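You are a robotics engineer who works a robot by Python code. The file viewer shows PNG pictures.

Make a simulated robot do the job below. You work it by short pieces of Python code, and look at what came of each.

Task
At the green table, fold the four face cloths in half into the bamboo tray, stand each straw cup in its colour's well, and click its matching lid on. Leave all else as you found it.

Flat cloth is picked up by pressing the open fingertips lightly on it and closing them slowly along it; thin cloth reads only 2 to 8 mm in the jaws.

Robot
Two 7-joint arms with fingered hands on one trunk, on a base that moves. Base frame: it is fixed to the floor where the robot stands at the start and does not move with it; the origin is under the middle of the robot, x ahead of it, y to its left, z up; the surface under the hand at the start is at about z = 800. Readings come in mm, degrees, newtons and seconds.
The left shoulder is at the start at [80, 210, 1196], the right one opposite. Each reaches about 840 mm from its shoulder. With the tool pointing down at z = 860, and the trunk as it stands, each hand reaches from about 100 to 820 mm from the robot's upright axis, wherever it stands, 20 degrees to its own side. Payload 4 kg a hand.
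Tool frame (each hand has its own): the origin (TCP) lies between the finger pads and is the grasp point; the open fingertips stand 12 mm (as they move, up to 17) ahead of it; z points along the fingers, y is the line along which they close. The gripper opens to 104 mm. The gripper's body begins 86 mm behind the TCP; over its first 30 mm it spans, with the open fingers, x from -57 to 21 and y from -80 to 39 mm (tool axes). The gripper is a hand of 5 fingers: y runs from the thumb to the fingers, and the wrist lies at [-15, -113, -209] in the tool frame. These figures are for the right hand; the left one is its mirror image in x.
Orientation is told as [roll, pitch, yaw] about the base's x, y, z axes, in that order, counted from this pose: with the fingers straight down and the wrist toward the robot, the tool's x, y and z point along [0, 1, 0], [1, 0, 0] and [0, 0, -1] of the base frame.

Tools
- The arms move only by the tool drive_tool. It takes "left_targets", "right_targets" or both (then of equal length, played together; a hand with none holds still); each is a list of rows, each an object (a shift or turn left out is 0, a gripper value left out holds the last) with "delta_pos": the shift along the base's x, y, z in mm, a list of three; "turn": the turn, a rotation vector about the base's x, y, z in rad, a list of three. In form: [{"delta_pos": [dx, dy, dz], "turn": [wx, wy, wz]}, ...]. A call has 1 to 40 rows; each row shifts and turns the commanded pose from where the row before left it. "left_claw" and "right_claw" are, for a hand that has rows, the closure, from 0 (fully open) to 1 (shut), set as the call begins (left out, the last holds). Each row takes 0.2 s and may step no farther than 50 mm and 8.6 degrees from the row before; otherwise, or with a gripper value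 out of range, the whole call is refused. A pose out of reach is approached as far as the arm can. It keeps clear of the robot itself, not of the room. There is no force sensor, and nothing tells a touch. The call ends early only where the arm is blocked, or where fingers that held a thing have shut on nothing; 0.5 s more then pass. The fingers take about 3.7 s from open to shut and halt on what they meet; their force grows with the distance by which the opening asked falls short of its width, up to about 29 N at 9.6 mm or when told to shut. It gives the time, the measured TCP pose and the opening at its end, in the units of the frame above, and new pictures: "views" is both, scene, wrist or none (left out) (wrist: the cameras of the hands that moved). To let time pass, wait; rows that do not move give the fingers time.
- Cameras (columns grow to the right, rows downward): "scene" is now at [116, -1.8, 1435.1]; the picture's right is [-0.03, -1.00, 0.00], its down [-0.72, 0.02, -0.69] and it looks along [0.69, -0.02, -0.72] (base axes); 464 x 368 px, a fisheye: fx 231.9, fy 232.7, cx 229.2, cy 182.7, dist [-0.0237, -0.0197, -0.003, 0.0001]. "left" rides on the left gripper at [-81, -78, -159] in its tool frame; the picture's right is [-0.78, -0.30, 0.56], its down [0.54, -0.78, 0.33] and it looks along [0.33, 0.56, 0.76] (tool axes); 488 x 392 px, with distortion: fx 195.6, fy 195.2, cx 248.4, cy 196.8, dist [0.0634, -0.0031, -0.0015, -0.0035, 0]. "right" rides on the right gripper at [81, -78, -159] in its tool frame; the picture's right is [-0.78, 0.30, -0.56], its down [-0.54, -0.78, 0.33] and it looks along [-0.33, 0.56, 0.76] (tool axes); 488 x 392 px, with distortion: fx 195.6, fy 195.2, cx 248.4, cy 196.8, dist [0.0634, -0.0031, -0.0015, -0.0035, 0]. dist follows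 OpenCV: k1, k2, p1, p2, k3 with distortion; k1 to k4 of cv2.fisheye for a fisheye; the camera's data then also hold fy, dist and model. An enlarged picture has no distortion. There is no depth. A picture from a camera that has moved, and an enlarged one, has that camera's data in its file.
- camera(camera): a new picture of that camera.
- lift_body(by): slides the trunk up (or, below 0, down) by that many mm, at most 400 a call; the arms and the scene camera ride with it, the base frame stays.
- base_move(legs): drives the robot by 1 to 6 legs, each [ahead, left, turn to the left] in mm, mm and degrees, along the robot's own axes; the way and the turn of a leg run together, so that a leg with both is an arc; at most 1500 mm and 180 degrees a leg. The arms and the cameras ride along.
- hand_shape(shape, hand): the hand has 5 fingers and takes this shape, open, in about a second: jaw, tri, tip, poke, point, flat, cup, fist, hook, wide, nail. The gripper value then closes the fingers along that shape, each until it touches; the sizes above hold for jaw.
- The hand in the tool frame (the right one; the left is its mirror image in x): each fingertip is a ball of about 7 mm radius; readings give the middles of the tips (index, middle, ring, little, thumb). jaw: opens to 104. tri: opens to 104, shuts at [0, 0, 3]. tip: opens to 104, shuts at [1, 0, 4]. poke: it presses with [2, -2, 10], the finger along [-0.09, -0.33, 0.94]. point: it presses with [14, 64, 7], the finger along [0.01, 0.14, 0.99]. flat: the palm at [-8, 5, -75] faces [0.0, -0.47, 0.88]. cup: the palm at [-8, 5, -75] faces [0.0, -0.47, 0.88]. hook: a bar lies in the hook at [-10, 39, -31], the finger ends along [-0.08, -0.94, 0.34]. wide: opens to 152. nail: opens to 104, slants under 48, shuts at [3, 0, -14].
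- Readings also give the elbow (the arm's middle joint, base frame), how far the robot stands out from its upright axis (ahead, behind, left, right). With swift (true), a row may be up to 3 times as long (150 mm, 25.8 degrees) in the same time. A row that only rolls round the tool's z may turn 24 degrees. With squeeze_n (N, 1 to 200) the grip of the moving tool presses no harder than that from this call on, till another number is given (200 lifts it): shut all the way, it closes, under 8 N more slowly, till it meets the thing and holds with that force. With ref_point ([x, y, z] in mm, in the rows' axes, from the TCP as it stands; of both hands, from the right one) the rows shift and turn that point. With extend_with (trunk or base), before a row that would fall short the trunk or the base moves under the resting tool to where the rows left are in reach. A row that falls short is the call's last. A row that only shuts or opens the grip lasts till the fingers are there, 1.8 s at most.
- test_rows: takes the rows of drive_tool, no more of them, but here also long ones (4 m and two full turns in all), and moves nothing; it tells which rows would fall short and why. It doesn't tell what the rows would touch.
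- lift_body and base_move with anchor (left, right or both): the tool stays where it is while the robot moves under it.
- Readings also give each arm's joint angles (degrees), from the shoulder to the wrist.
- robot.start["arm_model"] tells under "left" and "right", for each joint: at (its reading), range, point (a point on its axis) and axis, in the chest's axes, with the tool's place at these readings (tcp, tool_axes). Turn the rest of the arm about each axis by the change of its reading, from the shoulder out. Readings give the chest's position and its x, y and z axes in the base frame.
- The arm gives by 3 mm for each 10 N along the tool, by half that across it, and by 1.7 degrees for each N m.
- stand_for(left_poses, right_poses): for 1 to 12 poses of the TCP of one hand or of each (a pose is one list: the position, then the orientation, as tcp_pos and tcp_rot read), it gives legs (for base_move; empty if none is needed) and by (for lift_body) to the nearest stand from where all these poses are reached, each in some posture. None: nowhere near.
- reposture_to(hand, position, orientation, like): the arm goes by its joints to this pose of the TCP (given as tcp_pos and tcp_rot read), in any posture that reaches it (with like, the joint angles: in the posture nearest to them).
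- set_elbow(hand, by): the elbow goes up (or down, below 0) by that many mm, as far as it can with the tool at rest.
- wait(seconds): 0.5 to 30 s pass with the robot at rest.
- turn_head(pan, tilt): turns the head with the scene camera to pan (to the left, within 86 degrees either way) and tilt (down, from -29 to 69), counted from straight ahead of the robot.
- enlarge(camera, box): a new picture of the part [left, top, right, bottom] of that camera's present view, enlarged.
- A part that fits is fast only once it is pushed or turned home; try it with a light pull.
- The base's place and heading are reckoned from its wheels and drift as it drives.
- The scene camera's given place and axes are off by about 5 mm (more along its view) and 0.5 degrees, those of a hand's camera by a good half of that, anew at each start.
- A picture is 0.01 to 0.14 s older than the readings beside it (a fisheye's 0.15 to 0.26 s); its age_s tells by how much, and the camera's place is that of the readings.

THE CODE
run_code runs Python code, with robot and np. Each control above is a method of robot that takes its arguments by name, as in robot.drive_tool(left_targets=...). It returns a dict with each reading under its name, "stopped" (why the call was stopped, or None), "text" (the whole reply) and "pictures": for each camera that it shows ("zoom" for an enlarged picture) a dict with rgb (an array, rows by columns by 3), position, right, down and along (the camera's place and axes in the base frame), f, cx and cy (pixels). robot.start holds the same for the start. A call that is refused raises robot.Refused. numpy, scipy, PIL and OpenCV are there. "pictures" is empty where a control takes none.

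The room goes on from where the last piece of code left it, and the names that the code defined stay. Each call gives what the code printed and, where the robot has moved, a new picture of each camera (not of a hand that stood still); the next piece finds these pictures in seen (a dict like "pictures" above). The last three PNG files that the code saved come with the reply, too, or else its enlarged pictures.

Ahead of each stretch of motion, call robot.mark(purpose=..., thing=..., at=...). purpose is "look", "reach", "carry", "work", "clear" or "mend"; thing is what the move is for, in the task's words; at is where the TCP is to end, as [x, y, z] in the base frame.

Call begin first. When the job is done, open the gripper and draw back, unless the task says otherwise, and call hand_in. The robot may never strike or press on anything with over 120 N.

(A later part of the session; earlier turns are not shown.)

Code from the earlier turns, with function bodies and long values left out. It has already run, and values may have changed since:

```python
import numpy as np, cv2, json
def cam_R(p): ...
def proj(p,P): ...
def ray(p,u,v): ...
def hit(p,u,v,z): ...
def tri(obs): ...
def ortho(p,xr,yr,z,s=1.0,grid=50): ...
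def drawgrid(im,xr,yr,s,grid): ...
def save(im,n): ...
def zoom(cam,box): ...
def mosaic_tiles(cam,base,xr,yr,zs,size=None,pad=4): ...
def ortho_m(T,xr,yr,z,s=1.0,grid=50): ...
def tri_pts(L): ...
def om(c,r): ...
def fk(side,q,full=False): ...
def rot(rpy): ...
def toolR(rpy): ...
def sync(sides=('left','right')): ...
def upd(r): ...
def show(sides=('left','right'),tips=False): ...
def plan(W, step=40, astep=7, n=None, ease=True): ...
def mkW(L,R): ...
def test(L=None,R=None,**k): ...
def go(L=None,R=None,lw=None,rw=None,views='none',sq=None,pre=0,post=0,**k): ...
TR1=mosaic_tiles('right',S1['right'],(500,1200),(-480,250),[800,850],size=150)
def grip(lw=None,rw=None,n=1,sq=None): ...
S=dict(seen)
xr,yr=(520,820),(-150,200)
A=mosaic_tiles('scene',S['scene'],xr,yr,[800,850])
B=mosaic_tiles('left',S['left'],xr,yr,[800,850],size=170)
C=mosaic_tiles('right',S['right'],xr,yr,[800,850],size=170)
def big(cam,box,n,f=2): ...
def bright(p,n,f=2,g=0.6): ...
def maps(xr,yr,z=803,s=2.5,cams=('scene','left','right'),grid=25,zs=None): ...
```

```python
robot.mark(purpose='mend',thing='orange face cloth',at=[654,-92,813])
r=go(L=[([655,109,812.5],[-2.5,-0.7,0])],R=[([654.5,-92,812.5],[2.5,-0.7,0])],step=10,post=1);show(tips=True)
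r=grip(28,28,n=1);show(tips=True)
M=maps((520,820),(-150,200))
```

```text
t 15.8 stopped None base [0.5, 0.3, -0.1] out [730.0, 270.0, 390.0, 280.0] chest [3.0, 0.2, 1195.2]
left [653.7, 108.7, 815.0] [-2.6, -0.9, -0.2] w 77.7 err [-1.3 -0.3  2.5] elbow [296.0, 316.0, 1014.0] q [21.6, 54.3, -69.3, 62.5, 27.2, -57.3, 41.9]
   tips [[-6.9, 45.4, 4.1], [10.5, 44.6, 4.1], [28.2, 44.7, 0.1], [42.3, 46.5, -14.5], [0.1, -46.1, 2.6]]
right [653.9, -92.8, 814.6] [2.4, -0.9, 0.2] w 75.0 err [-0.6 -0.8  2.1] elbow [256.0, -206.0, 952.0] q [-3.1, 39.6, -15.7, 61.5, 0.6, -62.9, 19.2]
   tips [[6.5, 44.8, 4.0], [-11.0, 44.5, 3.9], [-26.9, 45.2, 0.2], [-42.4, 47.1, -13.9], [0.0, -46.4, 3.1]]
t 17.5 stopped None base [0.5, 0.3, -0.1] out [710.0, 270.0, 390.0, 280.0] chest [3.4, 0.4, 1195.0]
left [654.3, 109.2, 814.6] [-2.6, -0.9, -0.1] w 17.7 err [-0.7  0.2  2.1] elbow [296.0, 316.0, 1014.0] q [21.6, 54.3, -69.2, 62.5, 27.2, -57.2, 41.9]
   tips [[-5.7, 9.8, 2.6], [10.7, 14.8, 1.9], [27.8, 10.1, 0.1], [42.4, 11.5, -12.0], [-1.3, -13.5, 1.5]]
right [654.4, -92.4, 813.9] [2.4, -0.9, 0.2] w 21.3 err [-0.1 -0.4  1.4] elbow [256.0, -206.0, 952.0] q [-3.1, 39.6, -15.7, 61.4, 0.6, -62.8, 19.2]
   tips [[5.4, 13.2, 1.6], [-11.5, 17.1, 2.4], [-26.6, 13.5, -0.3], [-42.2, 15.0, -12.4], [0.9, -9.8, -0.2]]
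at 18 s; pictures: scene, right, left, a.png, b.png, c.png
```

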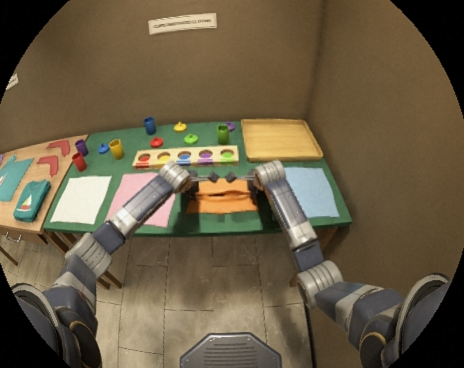

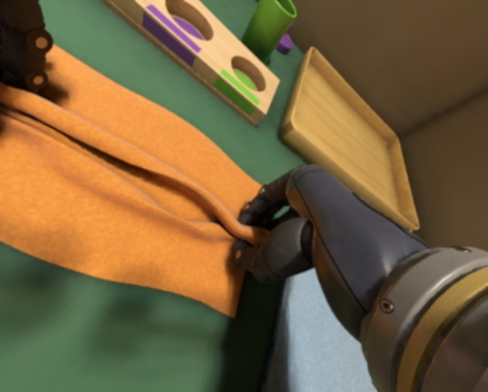

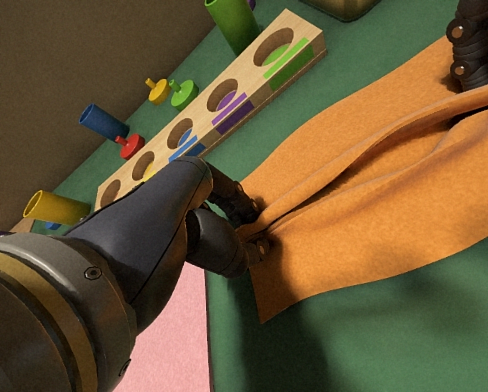

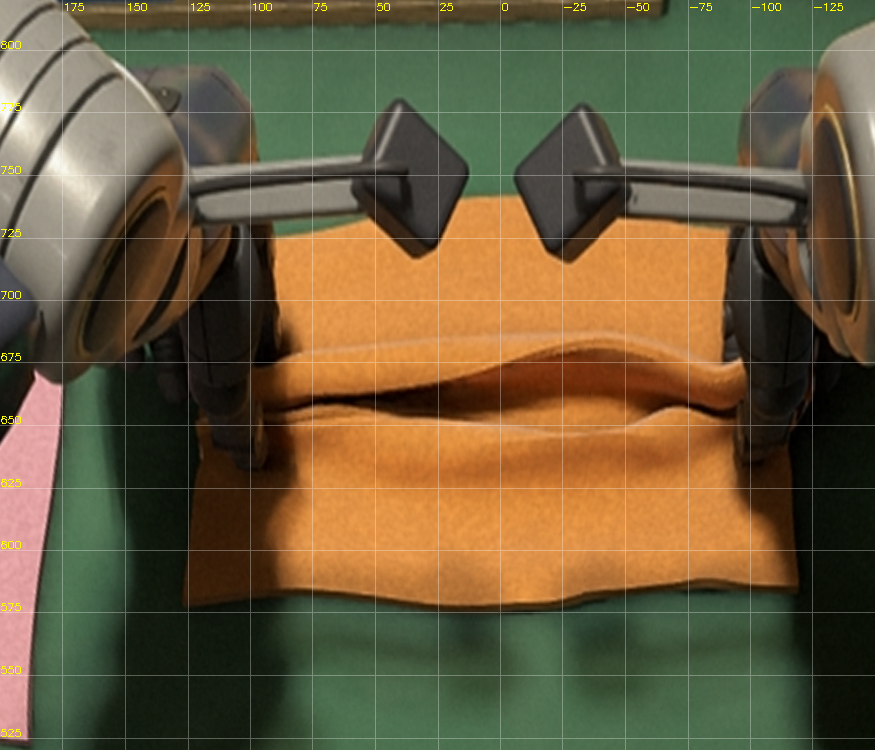

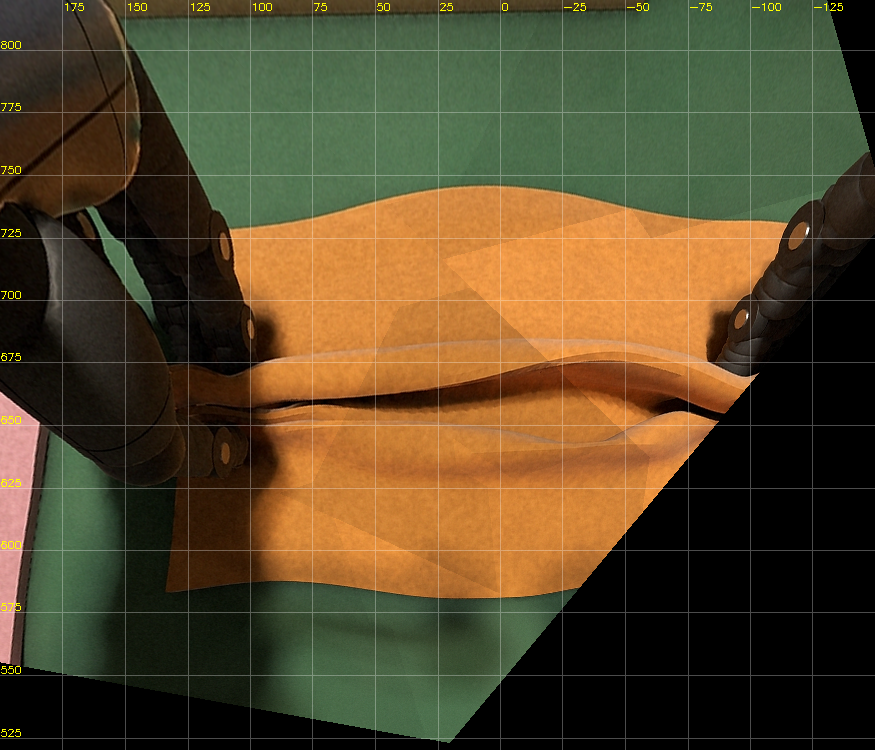

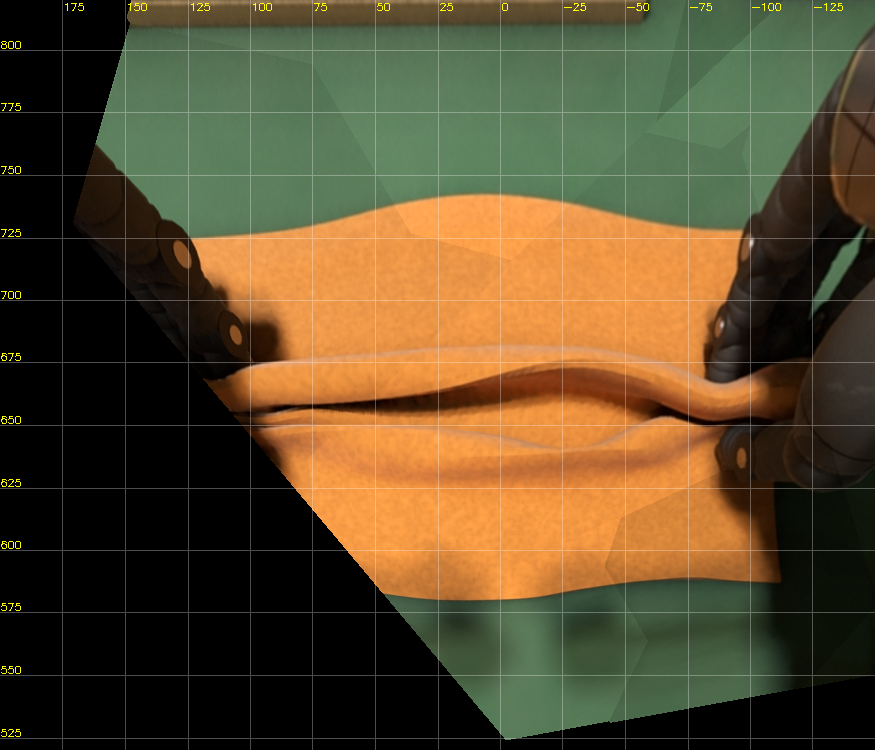

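```python
bright(zoom('right',[190,180,290,280]),'a',g=0.7);bright(zoom('left',[210,180,310,280]),'b',g=0.6);bright(zoom('scene',[183,170,263,220]),'c',g=0.8)
```

```text
at 18 s; pictures: a.png, b.png, c.png
```

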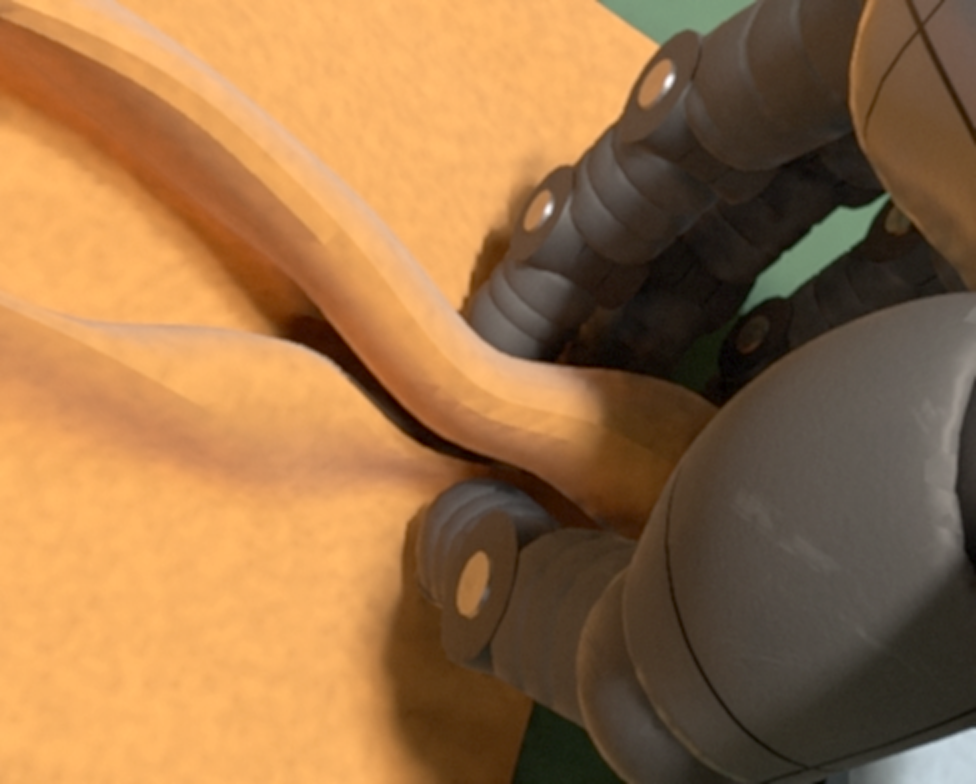

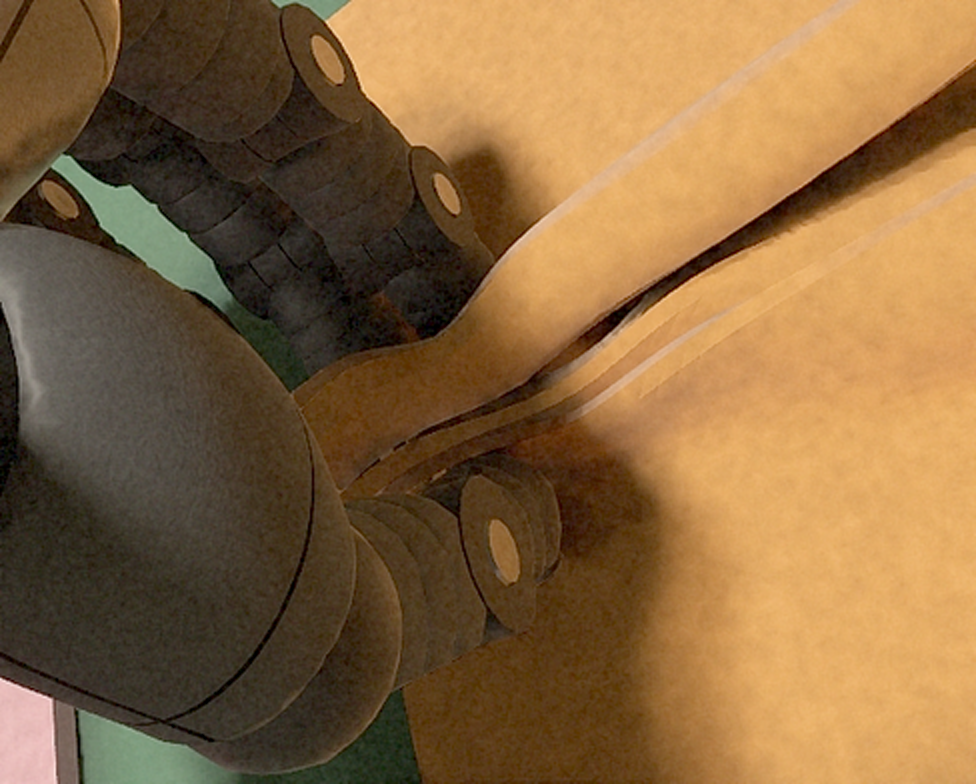

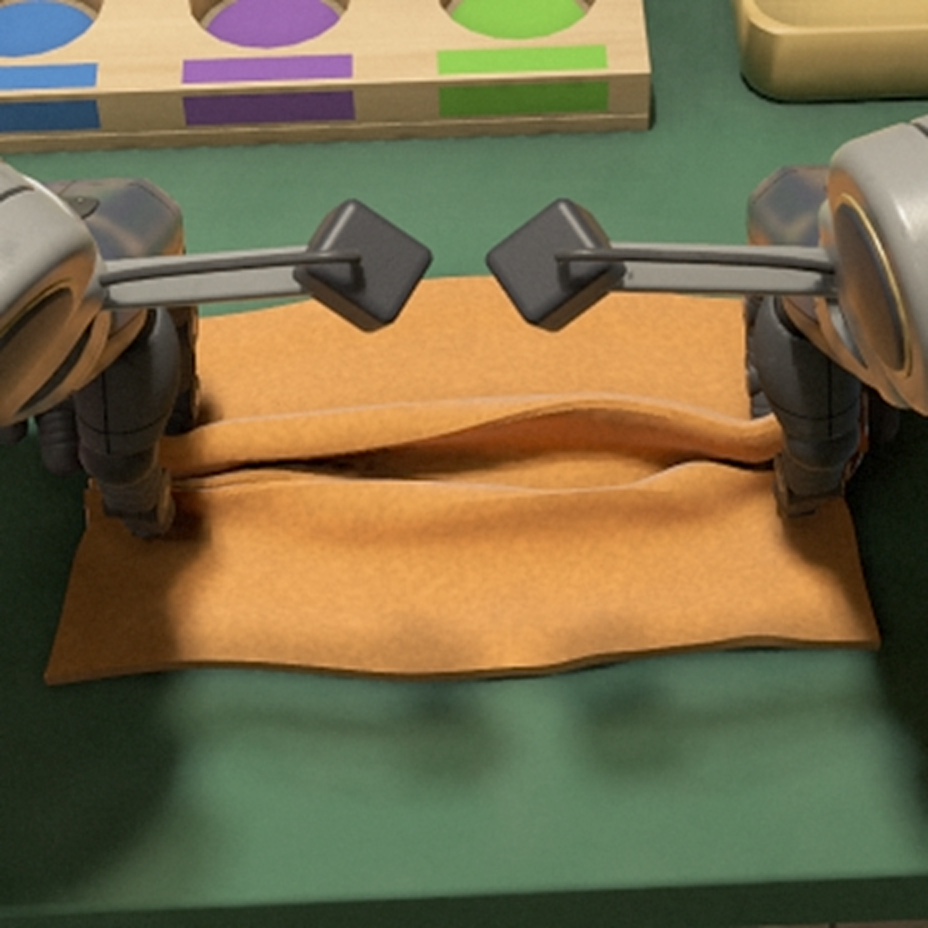

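```python
import matplotlib; matplotlib.use('Agg'); import matplotlib.pyplot as plt
def edge_trace(T,xr,yr,s=5,z=804):
    im=ortho_m(T,xr,yr,z,s,0).astype(float);f=(im[...,0]-im[...,1])/(im.sum(-1)+1)
    f=cv2.GaussianBlur(f,(0,0),1.0);g=np.abs(np.gradient(f,axis=0));out=[]
    for c in range(g.shape[1]):
        r=np.argmax(g[4:-4,c])+4;w=g[r-4:r+5,c];out.append((yr[1]-c/s,xr[1]-(w@np.arange(r-4,r+5))/w.sum()/s))
    return np.array(out)
fig,ax=plt.subplots(4,1,figsize=(13,12))
from scipy.ndimage import gaussian_filter1d as gf
e1=edge_trace(TR1,(775,805),(-105,138));e2=edge_trace(M['right'],(715,750),(-90,125))
for i,e in enumerate((e1,e2)):
    ax[2*i].plot(e[:,0],e[:,1]);ax[2*i].grid()
    ax[2*i+1].plot(e[:,0],gf(e[:,1],6,order=1)*5);ax[2*i+1].grid()
plt.savefig('a.png',dpi=80);plt.close()
```

```text
Traceback (most recent call last):
  File "code19", line 2, in <module>
    import matplotlib; matplotlib.use('Agg'); import matplotlib.pyplot as plt
    ^^^^^^^^^^^^^^^^^
ModuleNotFoundError: No module named 'matplotlib'
at 18 s; pictures: none, as the robot has not moved
```

```python
from scipy.ndimage import gaussian_filter1d as gf
def edge_trace(T,xr,yr,s=5,z=804):
    im=ortho_m(T,xr,yr,z,s,0).astype(float);f=(im[...,0]-im[...,1])/(im.sum(-1)+1)
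    f=cv2.GaussianBlur(f,(0,0),1.0);g=np.abs(np.gradient(f,axis=0));out=[]
    for c in range(g.shape[1]):
        r=np.argmax(g[6:-6,c])+6;w=g[r-6:r+7,c];out.append((yr[1]-c/s,xr[1]-(w@np.arange(r-6,r+7))/w.sum()/s))
    return np.array(out)
def plot(x,y,W=1250,H=220):
    im=np.full((H,W,3),255,np.uint8);X=(x-x.min())*5+10;Y=H-10-(y-y.min())/(np.ptp(y)+1e-9)*(H-20)
    for g in np.arange(np.ceil(x.min()/10)*10,x.max(),10):
        c=int((g-x.min())*5+10);cv2.line(im,(c,0),(c,H),(220,220,220),1);cv2.putText(im,str(int(g)),(c,10),0,.3,(0,0,0))
    cv2.polylines(im,[np.c_[X,Y].astype(np.int32)],False,(255,0,0),1);return im
e1=edge_trace(TR1,(775,805),(-100,138));e2=edge_trace(M['right'],(715,750),(-88,122))
save(np.vstack([f for e in(e1,e2) for f in(plot(e[:,0],e[:,1]),plot(e[:,0],gf(e[:,1],7,order=1)))]),'a.png')
```

```text
at 18 s; pictures: a.png
```

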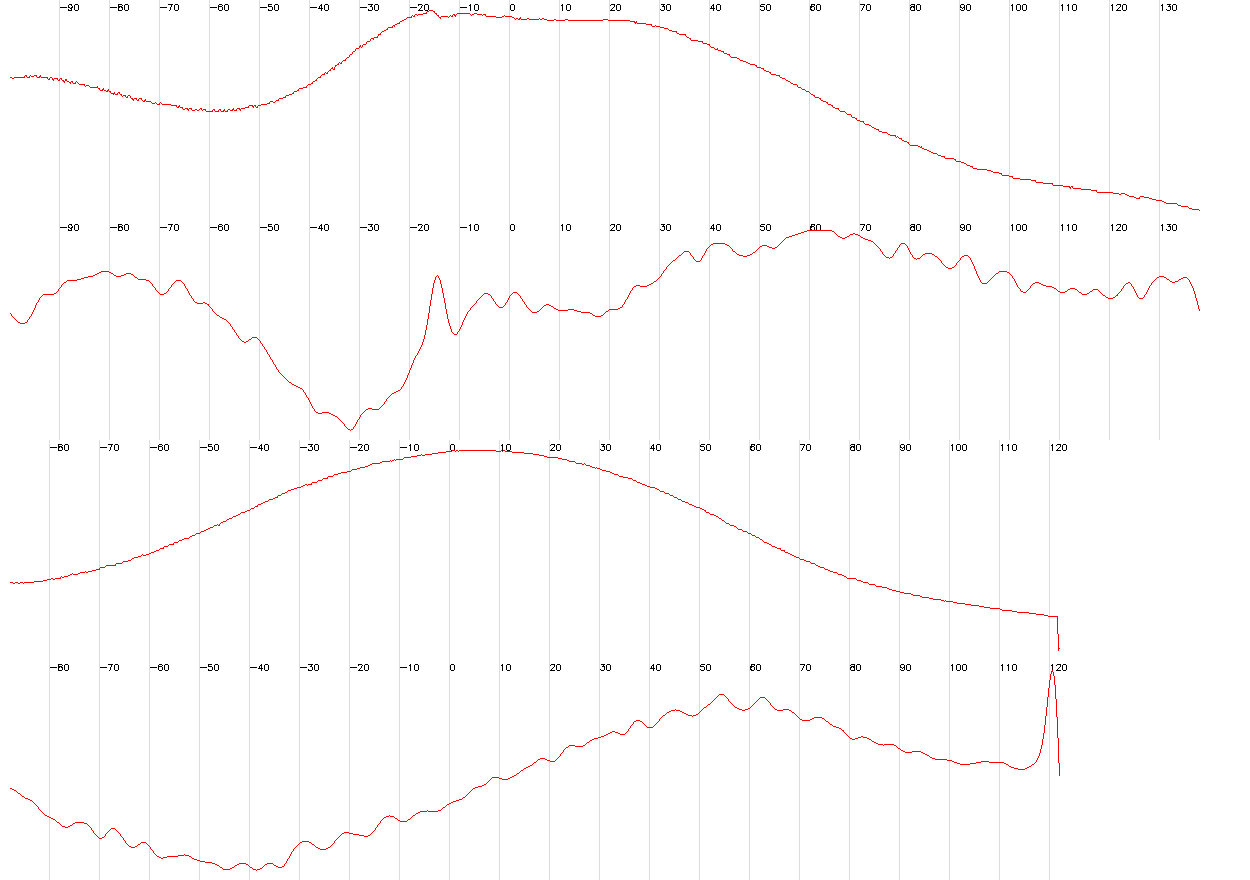

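```python
robot.mark(purpose='mend',thing='orange face cloth',at=[656,-92,813])
r=grip(104,104,n=16);show(tips=True)
M=maps((520,820),(-150,200))
```

```text
t 22.4 stopped None base [0.5, 0.3, -0.1] out [730.0, 270.0, 390.0, 280.0] chest [3.4, 0.4, 1195.0]
left [653.9, 109.0, 814.0] [-2.6, -0.9, -0.1] w 92.7 err [-1.1  0.   1.5] elbow [295.0, 316.0, 1014.0] q [21.6, 54.2, -69.3, 62.5, 27.0, -57.2, 42.0]
   tips [[-6.0, 58.7, 3.0], [11.0, 58.6, 3.1], [28.5, 59.3, -0.4], [42.5, 57.2, -19.0], [-0.6, -59.4, 0.9]]
right [654.1, -92.4, 813.6] [2.4, -0.9, 0.3] w 92.4 err [-0.4 -0.4  1.1] elbow [256.0, -206.0, 951.0] q [-3.0, 39.5, -15.7, 61.5, 0.6, -62.7, 19.1]
   tips [[6.1, 57.2, 2.9], [-11.2, 58.9, 4.4], [-26.9, 59.3, -0.2], [-43.6, 56.5, -18.8], [0.6, -56.3, 1.0]]
at 33 s; pictures: scene, right, left, a.png, b.png, c.png
```

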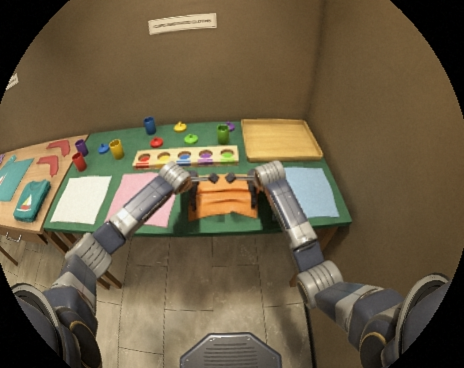

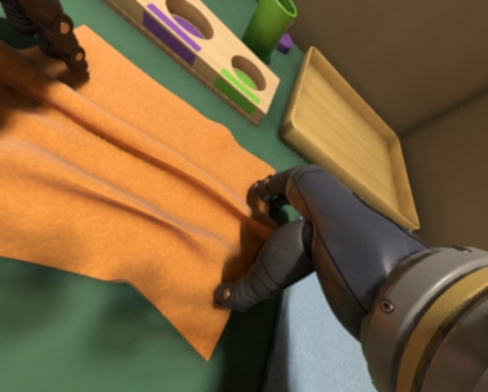

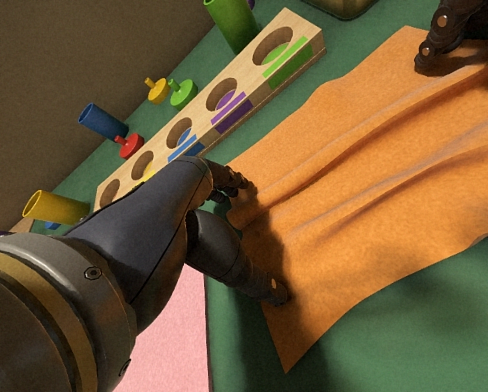

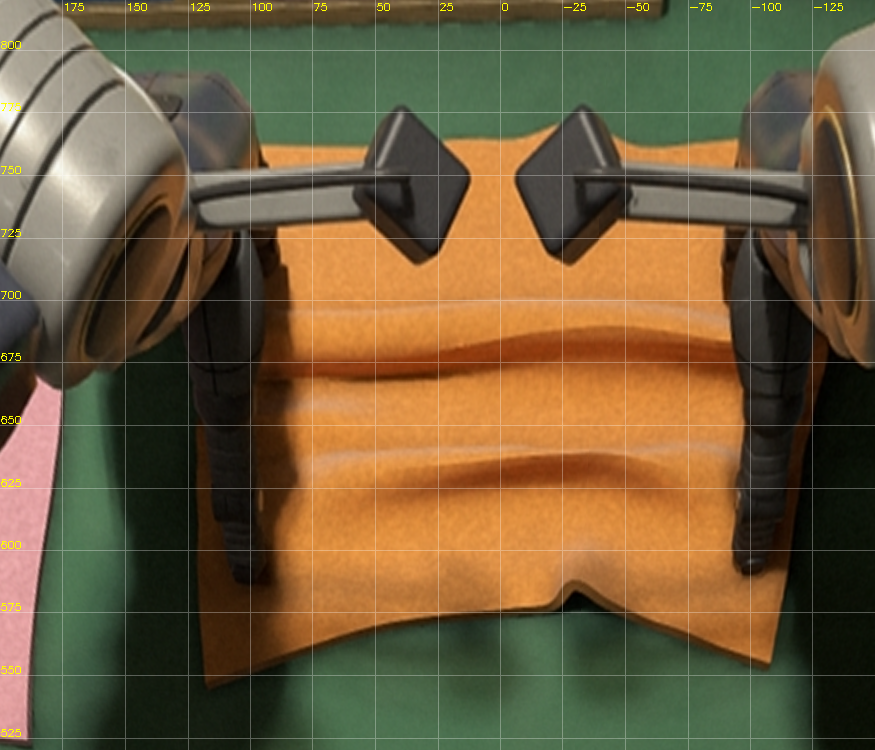

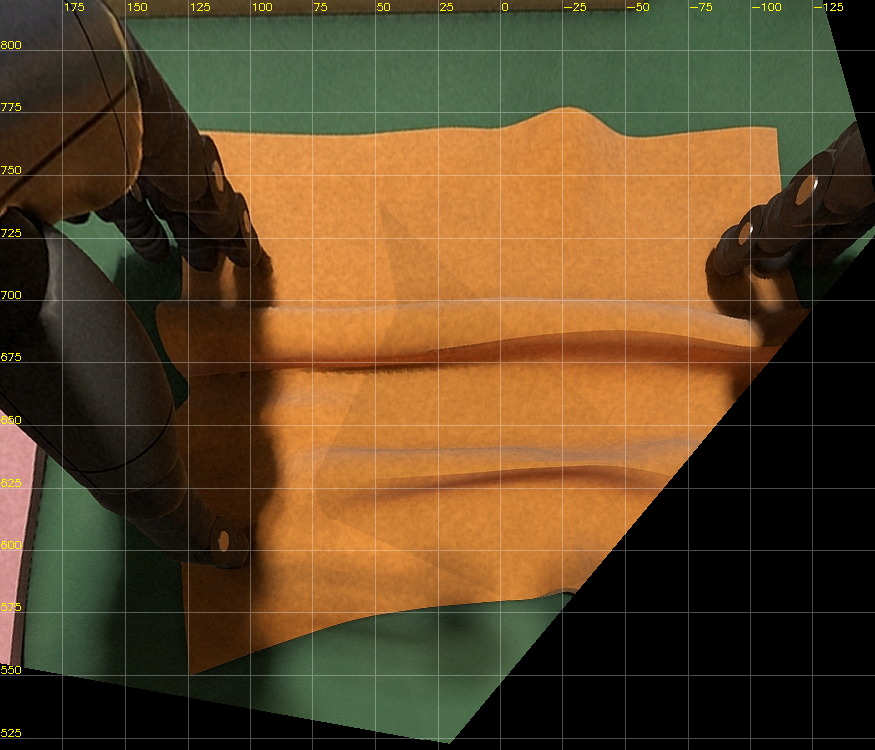

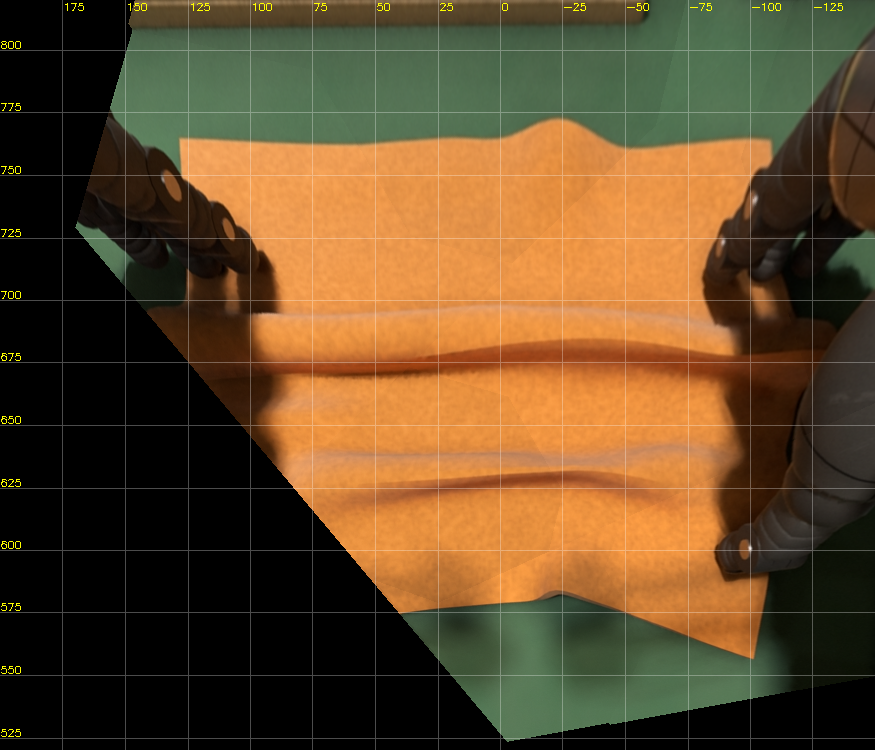

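```python
robot.mark(purpose='mend',thing='orange face cloth',at=[677,-92,817])
r=go(L=[([655,109,818],None)],R=[([654.5,-92,818],None)])
r=go(L=[([678,108,817.5],[-2.5,-0.5,0])],R=[([677,-91,817.5],[2.5,-0.5,0])],lw=4,rw=4,step=4,post=11)
show(tips=True)
bright(zoom('right',[190,180,290,280]),'a',g=0.7);bright(zoom('left',[210,180,310,280]),'b',g=0.6);bright(zoom('scene',[183,170,263,220]),'c',g=0.8)
```

```text
t 39.1 stopped None base [0.5, 0.3, -0.1] out [730.0, 270.0, 380.0, 280.0] chest [3.7, 0.4, 1195.7]
left [677.6, 107.7, 818.6] [-2.6, -0.8, -0.1] w 2.7 err [-0.4 -0.3  1.1] elbow [312.0, 305.0, 1029.0] q [17.9, 57.7, -68.4, 55.3, 30.8, -54.6, 39.9]
   tips [[-6.4, 6.6, 4.8], [11.2, 8.0, 4.1], [27.9, 0.8, -0.2], [43.5, 42.7, -12.5], [-0.9, -11.9, 3.0]]
right [676.3, -91.1, 818.0] [2.4, -0.7, 0.2] w 29.1 err [-0.7 -0.1  0.5] elbow [275.0, -202.0, 967.0] q [-3.8, 44.2, -15.2, 54.6, 1.6, -60.7, 18.7]
   tips [[5.7, 37.8, 7.0], [-11.7, 10.0, 5.8], [-27.6, 26.3, 0.0], [-42.9, 28.0, -11.7], [3.0, 2.0, -2.7]]
at 39 s; pictures: scene, right, left, a.png, b.png, c.png
```

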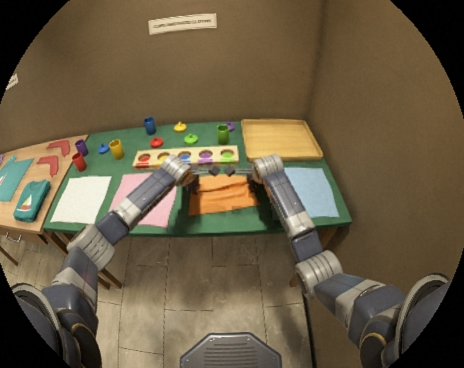

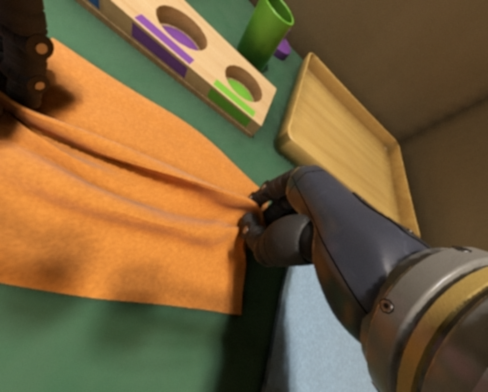

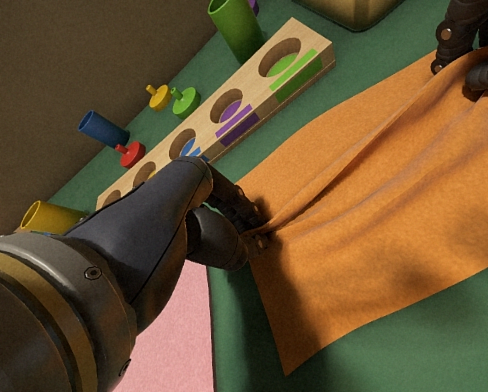

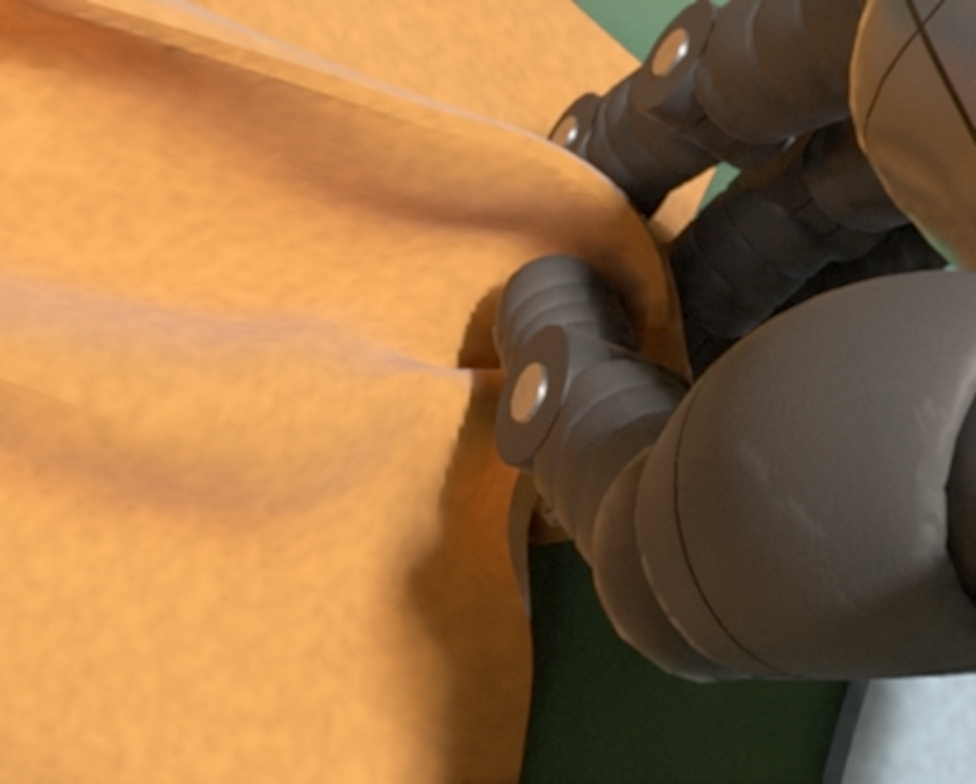

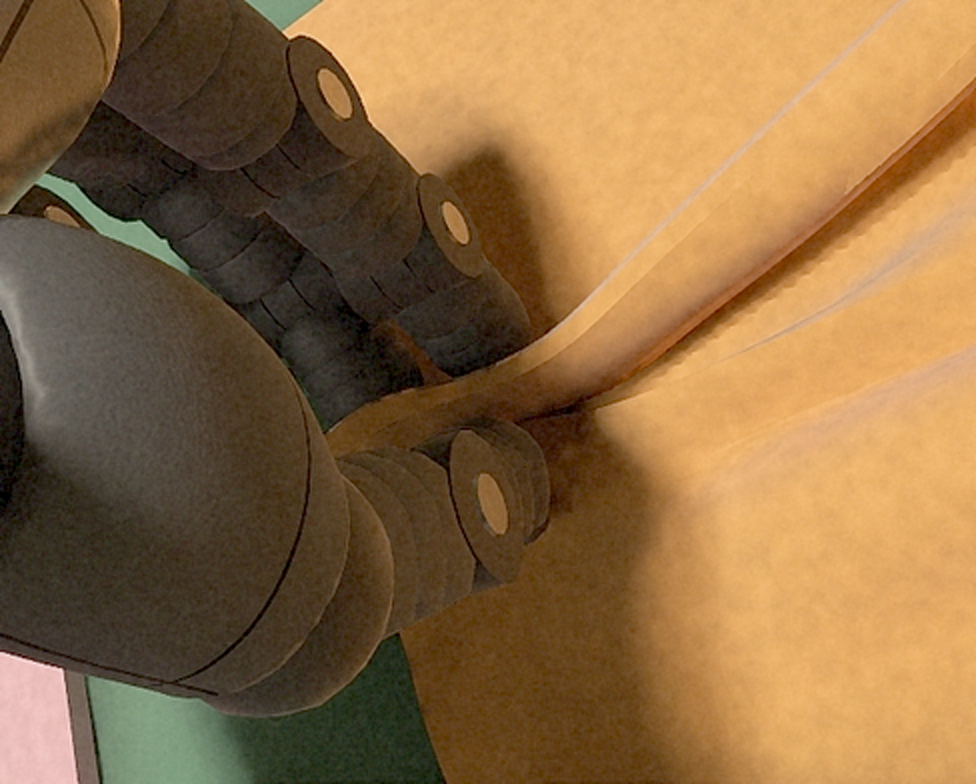

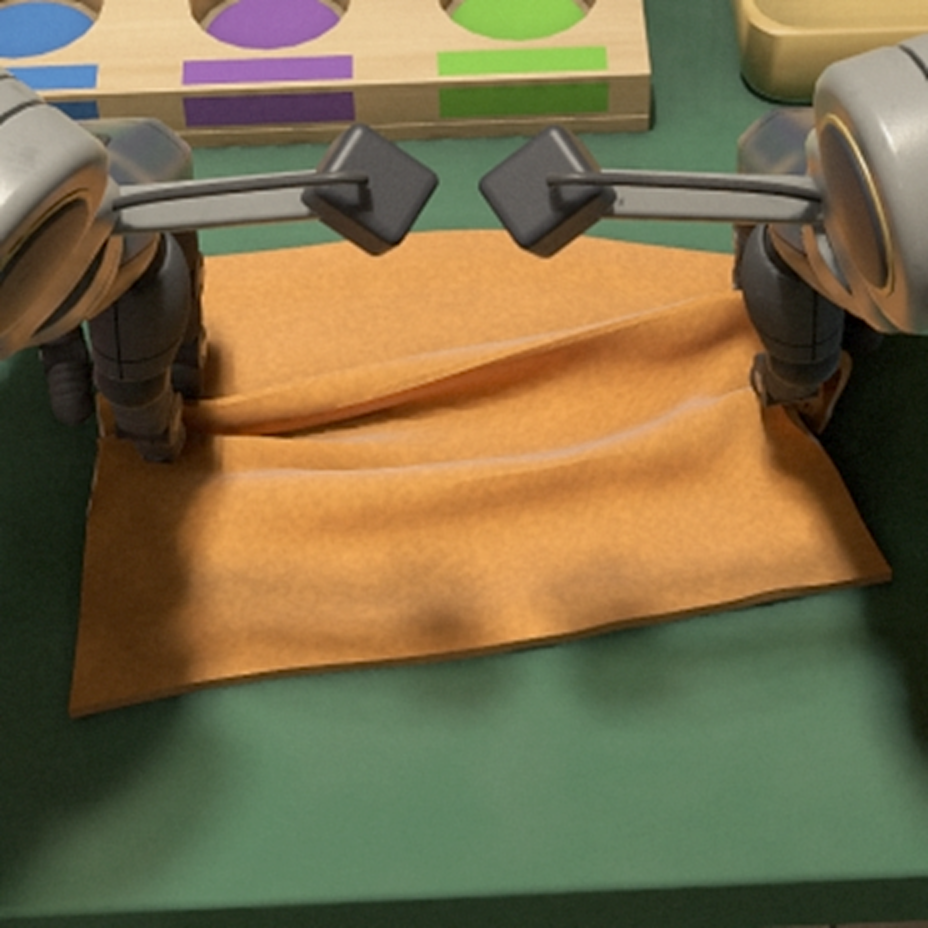

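```python
robot.mark(purpose='work',thing='orange face cloth',at=[677,-92,975])
r=go(L=[([676,109,885],None)],R=[([676,-92,885],None)],step=18)
show(tips=True)
bright(zoom('right',[150,140,330,320]),'a',g=0.7);bright(zoom('left',[170,140,350,320]),'b',g=0.6);bright(zoom('scene',[178,150,268,220]),'c',g=0.8)
```

```text
t 40.7 stopped None base [0.5, 0.3, -0.1] out [730.0, 270.0, 400.0, 280.0] chest [4.2, 0.4, 1195.2]
left [675.2, 108.4, 885.8] [-2.6, -0.6, -0.1] w 1.5 err [-0.8 -0.6  0.8] elbow [322.0, 317.0, 1052.0] q [19.9, 63.0, -66.6, 62.5, 34.4, -64.0, 39.6]
   tips [[-5.8, 6.6, 4.1], [10.6, 7.1, 3.9], [27.1, -0.2, -0.4], [43.5, 42.7, -12.5], [-1.1, -12.7, 4.0]]
right [675.5, -92.1, 885.6] [2.4, -0.8, 0.3] w 27.9 err [-0.5 -0.1  0.6] elbow [290.0, -202.0, 981.0] q [-3.6, 48.2, -14.4, 61.6, 2.6, -71.4, 17.4]
   tips [[5.1, 34.1, 8.7], [-11.1, 9.1, 3.9], [-27.8, 26.1, -0.2], [-43.0, 26.4, -12.2], [6.1, 12.5, -7.5]]
at 41 s; pictures: scene, right, left, a.png, b.png, c.png
```

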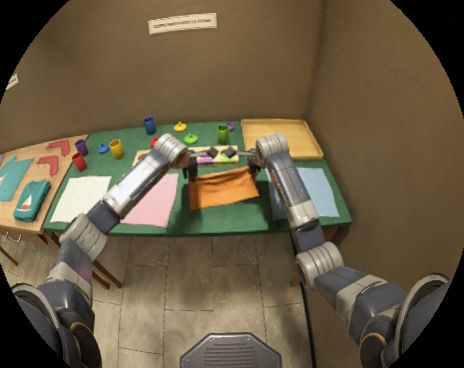

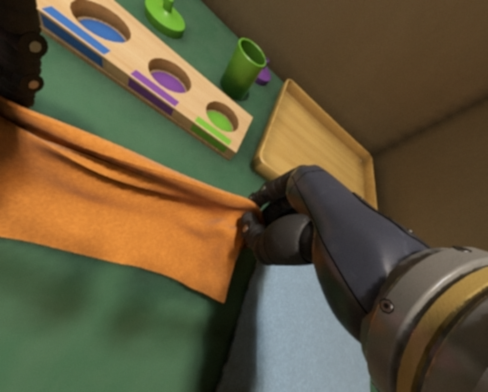

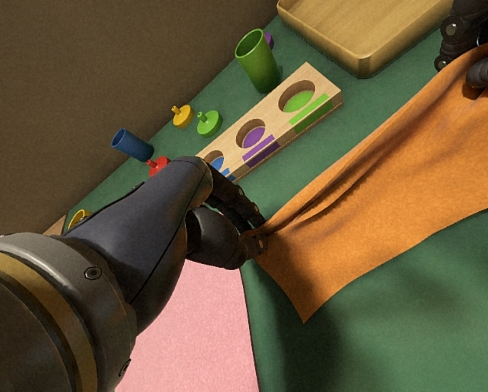

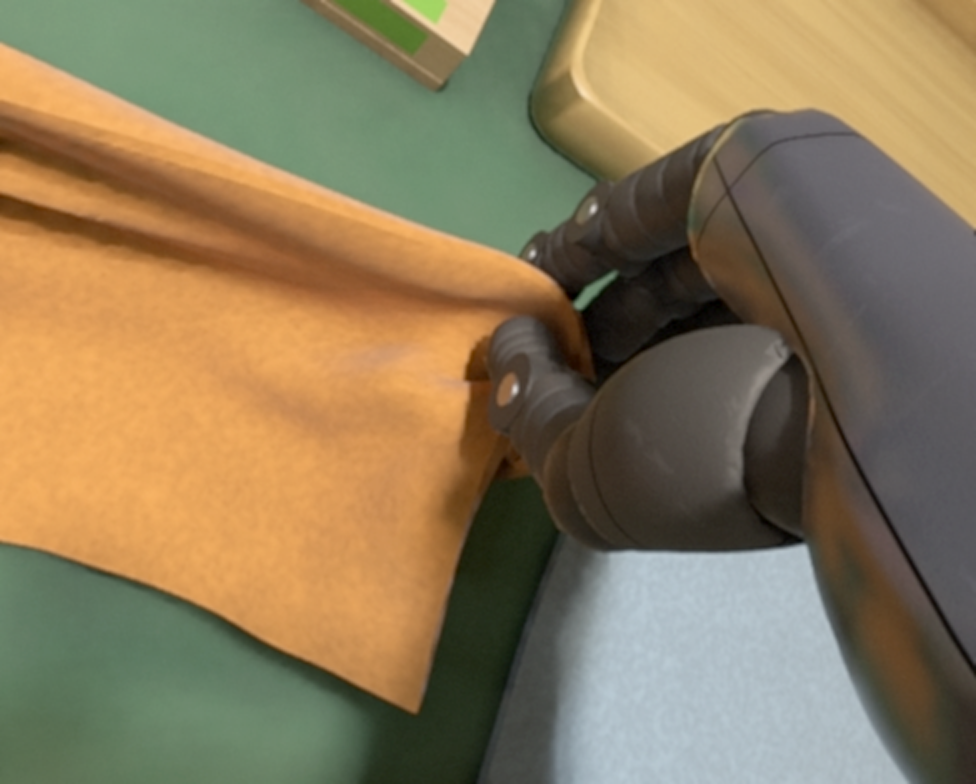

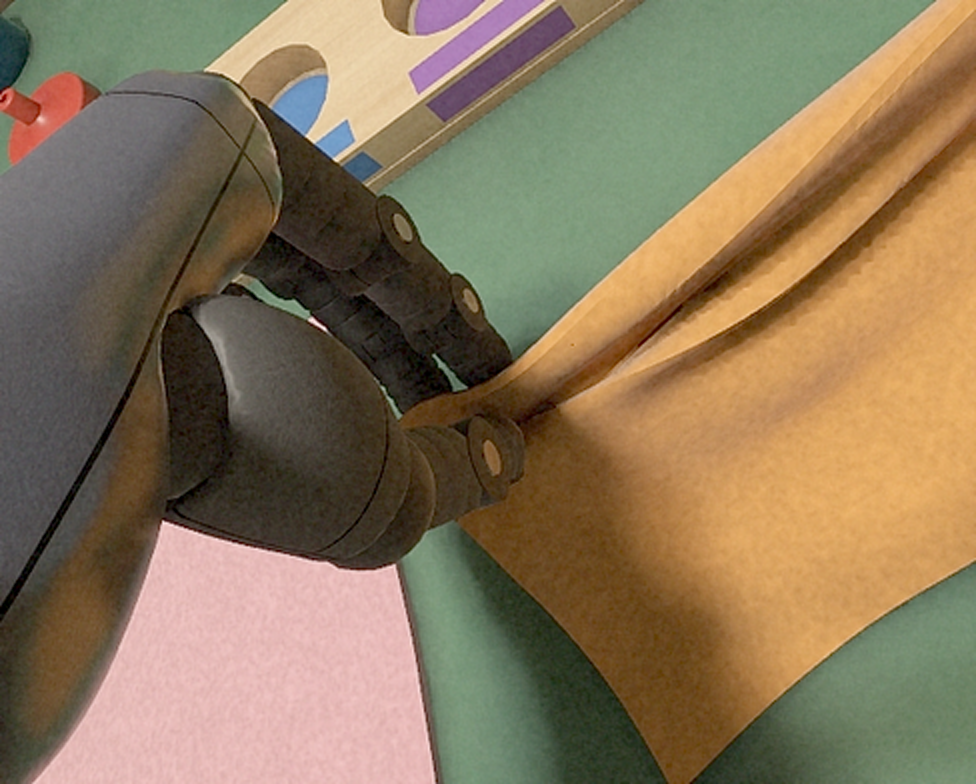

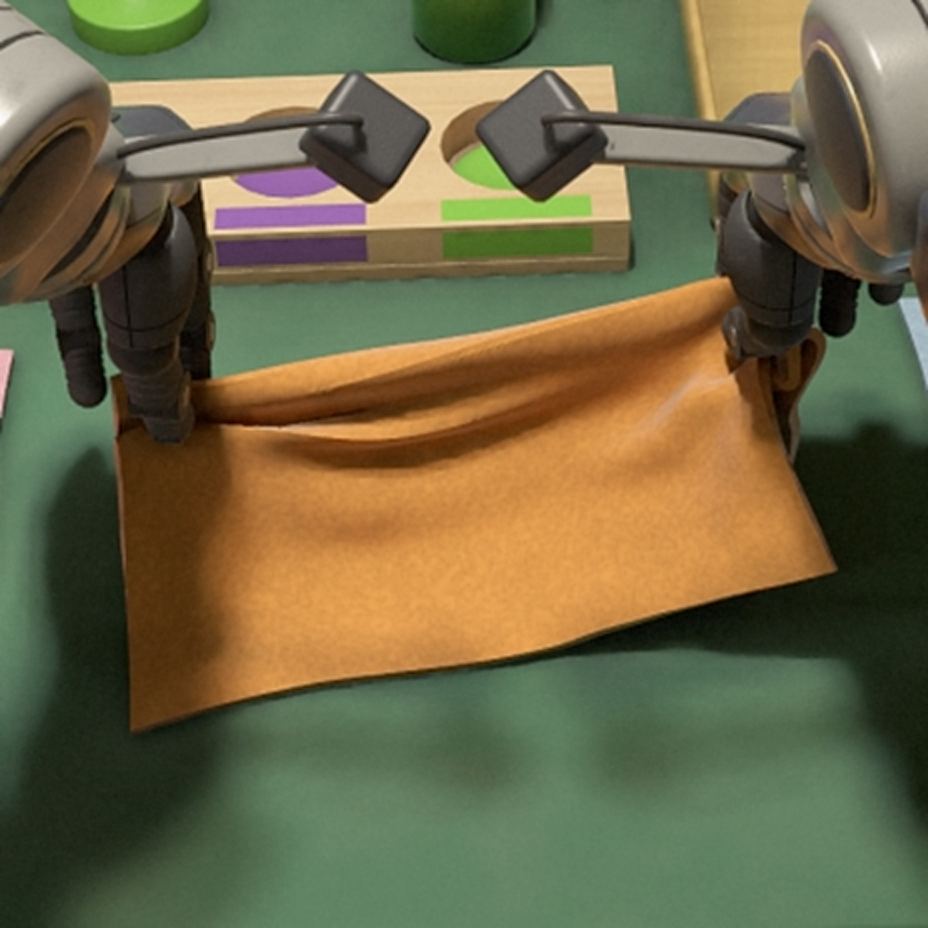

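```python
pa=zoom('right',[150,140,330,320]);pc=zoom('scene',[178,150,268,220]);S=dict(seen)
print('NR',tri([(pa,209,356),(pc,418.5,285)]))
print('NL',tri([(S['left'],304,323),(pc,66,365.5)]))
print('right far side',hit(pc,396,230,804))
```

```text
NR (array([ 620.5, -119.2,  838.5]), [3.0, 3.0])
NL (array([593.1, 118.7, 800.9]), [3.5, 3.5])
right far side [ 705.5 -118.9  804. ]
at 41 s; pictures: 264_zoom.png, 265_zoom.png
```

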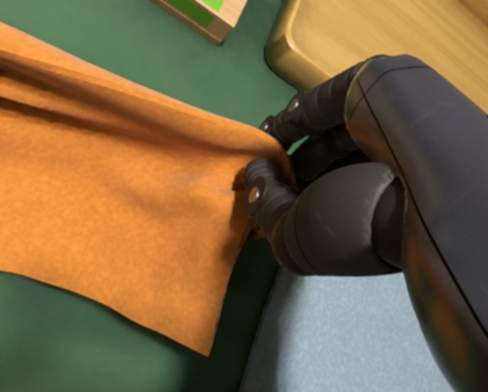

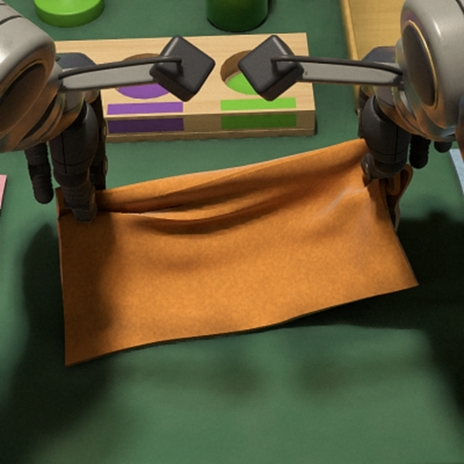

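```python
robot.mark(purpose='mend',thing='orange face cloth',at=[665,-92,816])
r=go(L=[([668,109,816],None)],R=[([660,-92,816],None)],step=14)
show(tips=True)
M=maps((520,820),(-150,200))
```

```text
t 42.7 stopped None base [0.5, 0.3, -0.1] out [720.0, 270.0, 390.0, 280.0] chest [2.2, -0.2, 1195.4]
left [667.7, 106.4, 822.7] [-2.8, -0.9, -0.2] w 1.5 err [-0.3 -2.6  6.7] elbow [306.0, 309.0, 1024.0] q [19.3, 56.5, -67.9, 58.6, 29.4, -56.4, 40.4]
   tips [[-6.3, 6.0, 3.2], [10.6, 7.1, 3.9], [27.1, -0.2, -0.4], [43.5, 42.7, -12.5], [-1.9, -12.6, 3.7]]
right [659.6, -92.9, 818.3] [2.5, -1.0, 0.3] w 27.9 err [-0.4 -0.9  2.3] elbow [261.0, -204.0, 956.0] q [-3.5, 40.8, -15.0, 60.0, 0.7, -62.5, 18.6]
   tips [[5.1, 34.1, 8.7], [-11.1, 9.1, 3.9], [-27.8, 26.1, -0.2], [-43.0, 26.4, -12.2], [6.1, 12.5, -7.5]]
at 43 s; pictures: scene, right, left, a.png, b.png, c.png
```

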